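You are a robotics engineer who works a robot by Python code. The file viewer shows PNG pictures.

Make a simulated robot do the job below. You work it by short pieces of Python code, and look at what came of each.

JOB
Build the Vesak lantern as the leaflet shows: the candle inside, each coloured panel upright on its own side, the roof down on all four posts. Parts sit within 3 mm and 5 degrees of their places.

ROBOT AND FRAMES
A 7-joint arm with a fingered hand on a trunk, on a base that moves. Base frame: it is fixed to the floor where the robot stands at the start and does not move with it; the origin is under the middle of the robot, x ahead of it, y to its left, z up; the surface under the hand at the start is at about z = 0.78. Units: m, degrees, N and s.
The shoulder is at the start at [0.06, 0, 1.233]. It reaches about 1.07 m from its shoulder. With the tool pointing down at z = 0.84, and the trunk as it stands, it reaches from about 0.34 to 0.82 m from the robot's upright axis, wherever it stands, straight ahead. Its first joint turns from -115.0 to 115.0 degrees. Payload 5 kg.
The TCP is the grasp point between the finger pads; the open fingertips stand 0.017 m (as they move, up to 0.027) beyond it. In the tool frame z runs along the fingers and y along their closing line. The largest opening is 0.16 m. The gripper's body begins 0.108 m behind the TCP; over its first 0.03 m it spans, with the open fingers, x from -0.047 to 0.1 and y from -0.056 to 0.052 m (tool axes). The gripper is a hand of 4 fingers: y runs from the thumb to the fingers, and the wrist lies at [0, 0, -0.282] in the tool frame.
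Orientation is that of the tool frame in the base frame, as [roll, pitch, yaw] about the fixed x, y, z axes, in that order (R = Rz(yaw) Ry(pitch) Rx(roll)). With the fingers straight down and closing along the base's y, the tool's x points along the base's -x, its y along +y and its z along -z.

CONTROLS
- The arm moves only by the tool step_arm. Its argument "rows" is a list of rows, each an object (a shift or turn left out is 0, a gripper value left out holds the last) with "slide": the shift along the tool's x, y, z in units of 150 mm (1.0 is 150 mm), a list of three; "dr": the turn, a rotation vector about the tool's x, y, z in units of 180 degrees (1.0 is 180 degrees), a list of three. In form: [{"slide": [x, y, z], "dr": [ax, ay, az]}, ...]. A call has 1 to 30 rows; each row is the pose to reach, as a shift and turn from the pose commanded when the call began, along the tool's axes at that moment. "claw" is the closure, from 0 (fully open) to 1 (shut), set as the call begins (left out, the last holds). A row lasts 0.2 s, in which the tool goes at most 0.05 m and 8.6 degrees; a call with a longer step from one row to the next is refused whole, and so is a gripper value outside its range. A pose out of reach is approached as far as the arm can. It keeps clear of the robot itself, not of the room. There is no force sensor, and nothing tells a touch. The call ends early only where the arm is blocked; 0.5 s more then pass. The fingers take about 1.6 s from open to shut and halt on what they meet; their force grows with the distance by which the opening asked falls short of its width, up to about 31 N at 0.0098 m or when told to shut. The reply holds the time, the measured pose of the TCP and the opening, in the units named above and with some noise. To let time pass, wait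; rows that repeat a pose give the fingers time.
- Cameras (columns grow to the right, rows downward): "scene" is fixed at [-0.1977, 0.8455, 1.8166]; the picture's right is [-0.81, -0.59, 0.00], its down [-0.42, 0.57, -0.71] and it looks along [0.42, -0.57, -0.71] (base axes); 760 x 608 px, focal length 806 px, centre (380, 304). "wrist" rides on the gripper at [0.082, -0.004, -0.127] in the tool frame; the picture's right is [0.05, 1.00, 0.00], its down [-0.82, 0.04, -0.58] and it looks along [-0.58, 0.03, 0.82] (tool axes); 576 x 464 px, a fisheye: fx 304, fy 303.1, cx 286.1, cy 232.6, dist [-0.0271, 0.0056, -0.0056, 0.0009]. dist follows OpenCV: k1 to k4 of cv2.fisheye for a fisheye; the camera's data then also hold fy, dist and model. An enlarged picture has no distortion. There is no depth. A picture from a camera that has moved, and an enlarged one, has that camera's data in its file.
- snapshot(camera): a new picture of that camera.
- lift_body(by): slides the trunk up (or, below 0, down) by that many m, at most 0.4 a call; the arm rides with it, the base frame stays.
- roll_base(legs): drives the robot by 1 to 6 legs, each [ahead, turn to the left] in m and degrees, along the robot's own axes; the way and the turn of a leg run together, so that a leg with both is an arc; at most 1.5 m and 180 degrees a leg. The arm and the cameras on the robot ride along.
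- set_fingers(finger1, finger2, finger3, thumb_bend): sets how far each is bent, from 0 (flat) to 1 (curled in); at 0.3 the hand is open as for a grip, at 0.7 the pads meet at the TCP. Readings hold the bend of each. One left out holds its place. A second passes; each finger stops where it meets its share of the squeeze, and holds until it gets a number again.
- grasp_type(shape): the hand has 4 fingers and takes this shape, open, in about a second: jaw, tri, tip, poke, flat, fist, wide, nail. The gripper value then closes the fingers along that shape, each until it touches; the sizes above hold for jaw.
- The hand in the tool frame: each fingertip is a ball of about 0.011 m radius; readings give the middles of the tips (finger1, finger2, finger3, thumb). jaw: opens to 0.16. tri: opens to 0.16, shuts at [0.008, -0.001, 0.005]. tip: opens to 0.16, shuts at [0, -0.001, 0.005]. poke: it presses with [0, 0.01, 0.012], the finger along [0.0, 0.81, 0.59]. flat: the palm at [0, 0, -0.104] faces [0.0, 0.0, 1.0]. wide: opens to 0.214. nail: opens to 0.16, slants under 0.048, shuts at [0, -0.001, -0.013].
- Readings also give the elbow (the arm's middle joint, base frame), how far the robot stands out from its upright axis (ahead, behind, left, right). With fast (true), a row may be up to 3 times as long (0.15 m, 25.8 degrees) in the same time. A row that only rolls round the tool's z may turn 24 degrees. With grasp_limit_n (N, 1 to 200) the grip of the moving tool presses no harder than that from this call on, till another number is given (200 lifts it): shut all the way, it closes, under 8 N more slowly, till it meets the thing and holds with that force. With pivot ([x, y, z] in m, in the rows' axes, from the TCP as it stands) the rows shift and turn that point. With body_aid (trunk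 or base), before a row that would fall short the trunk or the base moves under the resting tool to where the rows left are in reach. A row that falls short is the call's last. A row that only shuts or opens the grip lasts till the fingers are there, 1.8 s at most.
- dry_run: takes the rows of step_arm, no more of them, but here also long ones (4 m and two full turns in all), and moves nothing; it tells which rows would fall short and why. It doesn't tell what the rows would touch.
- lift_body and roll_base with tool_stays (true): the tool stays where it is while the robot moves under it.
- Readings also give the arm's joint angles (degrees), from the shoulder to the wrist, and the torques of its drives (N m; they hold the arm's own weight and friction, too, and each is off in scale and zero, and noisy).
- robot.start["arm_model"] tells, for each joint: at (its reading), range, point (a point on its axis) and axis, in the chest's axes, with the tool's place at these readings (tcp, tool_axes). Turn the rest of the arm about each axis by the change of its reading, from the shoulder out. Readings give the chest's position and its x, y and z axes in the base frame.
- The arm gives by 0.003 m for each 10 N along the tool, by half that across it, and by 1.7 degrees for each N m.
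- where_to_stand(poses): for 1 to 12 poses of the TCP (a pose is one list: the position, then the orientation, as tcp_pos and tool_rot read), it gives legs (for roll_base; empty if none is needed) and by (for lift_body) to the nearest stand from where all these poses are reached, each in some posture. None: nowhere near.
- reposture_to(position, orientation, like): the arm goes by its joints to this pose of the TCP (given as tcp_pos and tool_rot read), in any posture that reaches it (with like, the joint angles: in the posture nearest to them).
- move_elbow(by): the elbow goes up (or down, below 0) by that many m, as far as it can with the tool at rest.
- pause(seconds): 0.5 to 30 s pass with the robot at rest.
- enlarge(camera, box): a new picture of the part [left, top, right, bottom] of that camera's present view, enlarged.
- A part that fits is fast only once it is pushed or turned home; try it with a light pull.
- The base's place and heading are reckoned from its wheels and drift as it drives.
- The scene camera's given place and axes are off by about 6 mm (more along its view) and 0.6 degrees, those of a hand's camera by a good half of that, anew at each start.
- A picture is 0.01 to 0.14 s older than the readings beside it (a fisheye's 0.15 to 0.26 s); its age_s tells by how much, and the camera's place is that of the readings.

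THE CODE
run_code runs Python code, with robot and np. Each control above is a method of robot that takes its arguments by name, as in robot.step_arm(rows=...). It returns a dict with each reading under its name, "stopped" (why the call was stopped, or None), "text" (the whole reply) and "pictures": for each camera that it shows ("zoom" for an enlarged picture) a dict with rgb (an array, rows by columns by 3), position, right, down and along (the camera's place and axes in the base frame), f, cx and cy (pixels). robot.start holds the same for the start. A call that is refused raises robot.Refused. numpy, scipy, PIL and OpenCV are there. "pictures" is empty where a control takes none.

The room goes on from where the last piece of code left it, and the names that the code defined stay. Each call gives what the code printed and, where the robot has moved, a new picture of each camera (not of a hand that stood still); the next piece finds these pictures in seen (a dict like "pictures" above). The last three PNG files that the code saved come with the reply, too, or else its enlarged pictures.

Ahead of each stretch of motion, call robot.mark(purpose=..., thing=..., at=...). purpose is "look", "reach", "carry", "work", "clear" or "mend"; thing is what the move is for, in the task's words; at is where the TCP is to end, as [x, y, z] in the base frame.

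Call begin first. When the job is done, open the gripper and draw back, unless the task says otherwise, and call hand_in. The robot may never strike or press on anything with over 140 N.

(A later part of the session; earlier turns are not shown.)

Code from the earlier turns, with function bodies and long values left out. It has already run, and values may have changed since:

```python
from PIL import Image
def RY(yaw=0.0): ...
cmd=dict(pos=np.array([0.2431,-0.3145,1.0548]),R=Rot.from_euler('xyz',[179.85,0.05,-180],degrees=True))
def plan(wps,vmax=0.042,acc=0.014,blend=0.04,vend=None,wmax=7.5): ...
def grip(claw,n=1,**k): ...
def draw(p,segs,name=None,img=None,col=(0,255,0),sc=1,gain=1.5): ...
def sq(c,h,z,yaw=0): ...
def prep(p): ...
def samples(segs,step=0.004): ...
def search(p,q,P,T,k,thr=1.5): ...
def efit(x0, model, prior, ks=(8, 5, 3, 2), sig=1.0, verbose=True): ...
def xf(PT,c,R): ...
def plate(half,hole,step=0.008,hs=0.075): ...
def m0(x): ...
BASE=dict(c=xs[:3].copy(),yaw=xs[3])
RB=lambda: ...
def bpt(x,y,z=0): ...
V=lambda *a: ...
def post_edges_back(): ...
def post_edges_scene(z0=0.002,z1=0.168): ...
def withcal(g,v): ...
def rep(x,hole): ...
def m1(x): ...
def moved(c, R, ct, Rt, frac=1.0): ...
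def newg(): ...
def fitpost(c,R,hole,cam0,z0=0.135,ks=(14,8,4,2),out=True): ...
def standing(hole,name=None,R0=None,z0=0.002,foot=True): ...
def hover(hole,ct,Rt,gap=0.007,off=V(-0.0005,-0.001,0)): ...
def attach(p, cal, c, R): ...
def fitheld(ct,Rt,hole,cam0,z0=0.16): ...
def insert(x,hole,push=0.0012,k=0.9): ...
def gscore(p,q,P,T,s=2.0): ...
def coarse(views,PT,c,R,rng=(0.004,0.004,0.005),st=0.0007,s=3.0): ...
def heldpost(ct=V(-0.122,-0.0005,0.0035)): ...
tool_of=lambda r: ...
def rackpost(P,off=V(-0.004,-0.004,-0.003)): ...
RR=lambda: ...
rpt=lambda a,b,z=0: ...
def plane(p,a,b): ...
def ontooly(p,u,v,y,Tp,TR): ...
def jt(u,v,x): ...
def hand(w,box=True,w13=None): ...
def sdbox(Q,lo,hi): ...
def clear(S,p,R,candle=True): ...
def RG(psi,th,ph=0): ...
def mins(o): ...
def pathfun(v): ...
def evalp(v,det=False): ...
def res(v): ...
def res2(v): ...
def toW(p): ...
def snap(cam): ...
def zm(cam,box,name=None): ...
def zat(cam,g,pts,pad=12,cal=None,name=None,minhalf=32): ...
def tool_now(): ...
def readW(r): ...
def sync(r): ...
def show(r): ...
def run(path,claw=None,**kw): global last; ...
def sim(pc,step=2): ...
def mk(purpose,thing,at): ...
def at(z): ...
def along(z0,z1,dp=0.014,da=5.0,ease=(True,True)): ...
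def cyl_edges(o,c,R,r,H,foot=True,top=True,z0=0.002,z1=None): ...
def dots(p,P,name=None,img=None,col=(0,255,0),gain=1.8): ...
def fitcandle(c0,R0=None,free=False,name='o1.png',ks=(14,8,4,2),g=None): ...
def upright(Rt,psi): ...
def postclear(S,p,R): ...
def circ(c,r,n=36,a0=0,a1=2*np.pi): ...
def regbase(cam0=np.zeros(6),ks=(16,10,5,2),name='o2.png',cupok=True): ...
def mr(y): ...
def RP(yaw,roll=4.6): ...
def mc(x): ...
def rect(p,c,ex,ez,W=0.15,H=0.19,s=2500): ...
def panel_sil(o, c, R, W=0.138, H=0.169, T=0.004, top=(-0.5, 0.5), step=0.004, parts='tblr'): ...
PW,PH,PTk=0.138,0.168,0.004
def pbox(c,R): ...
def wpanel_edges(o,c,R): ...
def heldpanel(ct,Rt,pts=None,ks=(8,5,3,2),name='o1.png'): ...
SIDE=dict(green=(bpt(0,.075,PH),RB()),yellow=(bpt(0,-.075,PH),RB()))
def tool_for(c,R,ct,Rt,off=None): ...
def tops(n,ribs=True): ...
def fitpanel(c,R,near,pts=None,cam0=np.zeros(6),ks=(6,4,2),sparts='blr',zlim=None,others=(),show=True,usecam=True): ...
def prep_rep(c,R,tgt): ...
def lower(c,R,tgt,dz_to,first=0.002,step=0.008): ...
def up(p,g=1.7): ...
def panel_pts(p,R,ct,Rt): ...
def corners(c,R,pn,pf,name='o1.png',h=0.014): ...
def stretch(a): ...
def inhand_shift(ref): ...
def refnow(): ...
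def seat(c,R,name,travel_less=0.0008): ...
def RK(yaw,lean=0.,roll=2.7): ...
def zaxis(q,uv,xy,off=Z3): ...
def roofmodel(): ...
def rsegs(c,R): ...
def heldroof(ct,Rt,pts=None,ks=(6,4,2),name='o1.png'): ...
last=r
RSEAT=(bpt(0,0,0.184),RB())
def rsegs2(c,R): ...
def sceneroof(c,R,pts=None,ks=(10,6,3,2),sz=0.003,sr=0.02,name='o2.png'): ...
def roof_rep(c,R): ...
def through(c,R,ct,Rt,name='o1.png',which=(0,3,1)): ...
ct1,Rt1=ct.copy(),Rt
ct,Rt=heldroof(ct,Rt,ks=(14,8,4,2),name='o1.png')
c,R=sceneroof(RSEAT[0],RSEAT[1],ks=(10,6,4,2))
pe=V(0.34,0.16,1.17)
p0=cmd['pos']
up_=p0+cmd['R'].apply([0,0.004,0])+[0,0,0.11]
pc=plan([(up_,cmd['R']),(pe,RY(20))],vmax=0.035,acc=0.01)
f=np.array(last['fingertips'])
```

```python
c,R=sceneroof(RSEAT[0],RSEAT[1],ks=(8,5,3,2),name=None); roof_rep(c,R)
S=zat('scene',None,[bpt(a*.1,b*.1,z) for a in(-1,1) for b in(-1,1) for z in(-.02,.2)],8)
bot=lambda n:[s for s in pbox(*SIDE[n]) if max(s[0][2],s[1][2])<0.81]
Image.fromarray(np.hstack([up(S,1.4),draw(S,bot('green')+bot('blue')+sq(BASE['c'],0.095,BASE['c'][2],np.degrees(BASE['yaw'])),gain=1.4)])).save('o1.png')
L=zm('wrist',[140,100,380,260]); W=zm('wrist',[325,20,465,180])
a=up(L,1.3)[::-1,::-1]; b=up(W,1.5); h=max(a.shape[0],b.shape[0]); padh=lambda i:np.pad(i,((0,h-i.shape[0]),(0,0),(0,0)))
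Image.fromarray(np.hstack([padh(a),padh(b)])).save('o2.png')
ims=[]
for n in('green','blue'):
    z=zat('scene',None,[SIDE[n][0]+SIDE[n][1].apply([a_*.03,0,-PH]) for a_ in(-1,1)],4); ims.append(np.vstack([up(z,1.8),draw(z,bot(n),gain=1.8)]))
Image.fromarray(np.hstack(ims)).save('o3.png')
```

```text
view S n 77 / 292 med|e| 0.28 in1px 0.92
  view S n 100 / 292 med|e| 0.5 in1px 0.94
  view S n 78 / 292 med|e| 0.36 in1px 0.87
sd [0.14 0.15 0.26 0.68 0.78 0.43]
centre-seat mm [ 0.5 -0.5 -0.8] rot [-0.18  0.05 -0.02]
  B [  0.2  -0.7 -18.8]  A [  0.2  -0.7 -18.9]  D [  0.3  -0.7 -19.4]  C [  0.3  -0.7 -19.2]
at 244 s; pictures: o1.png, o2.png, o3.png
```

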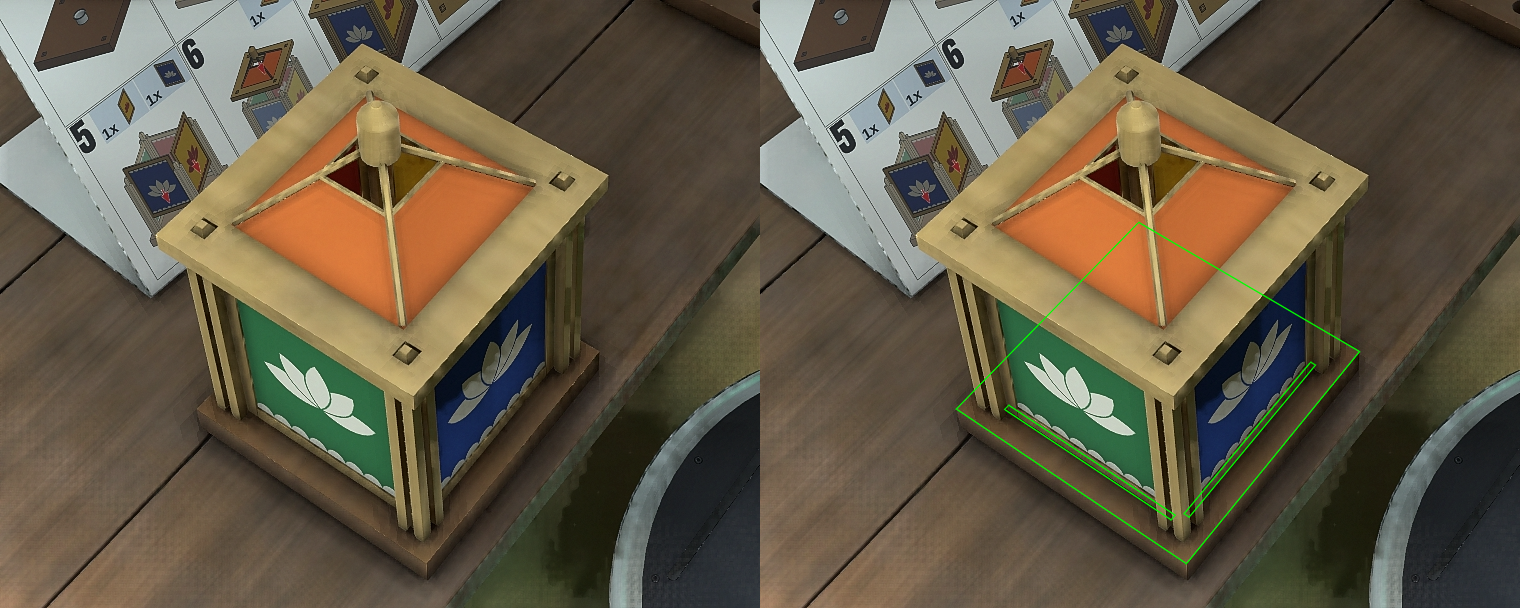

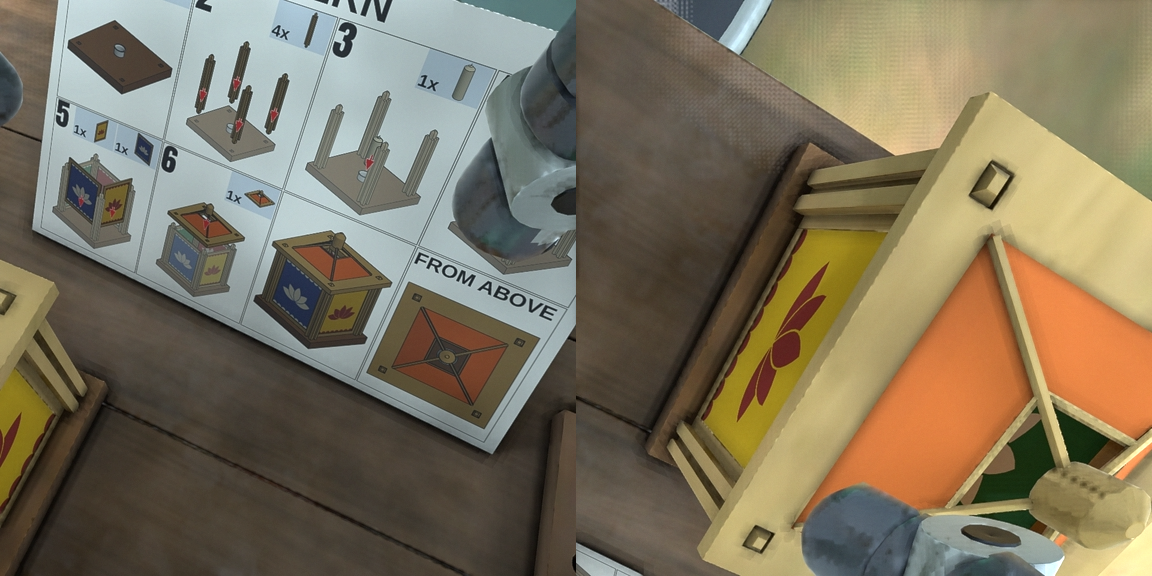

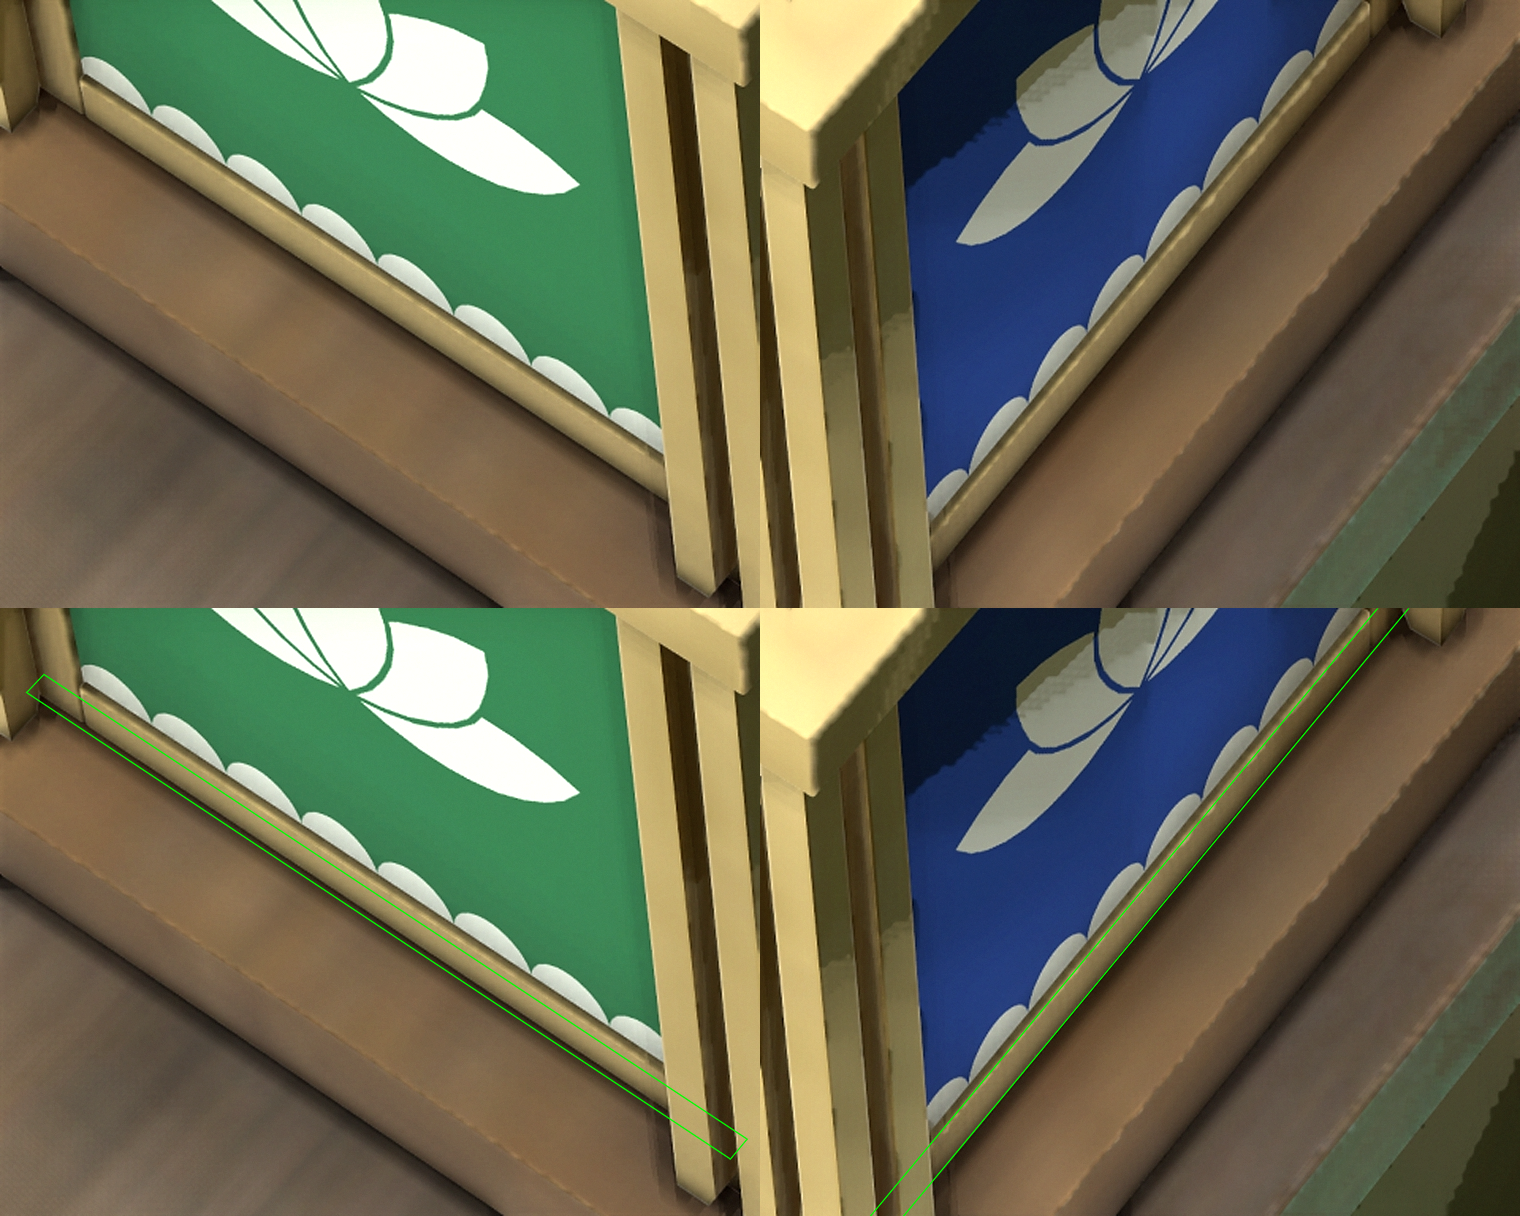

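Request:
hand_in()

```text
Handed in.
```

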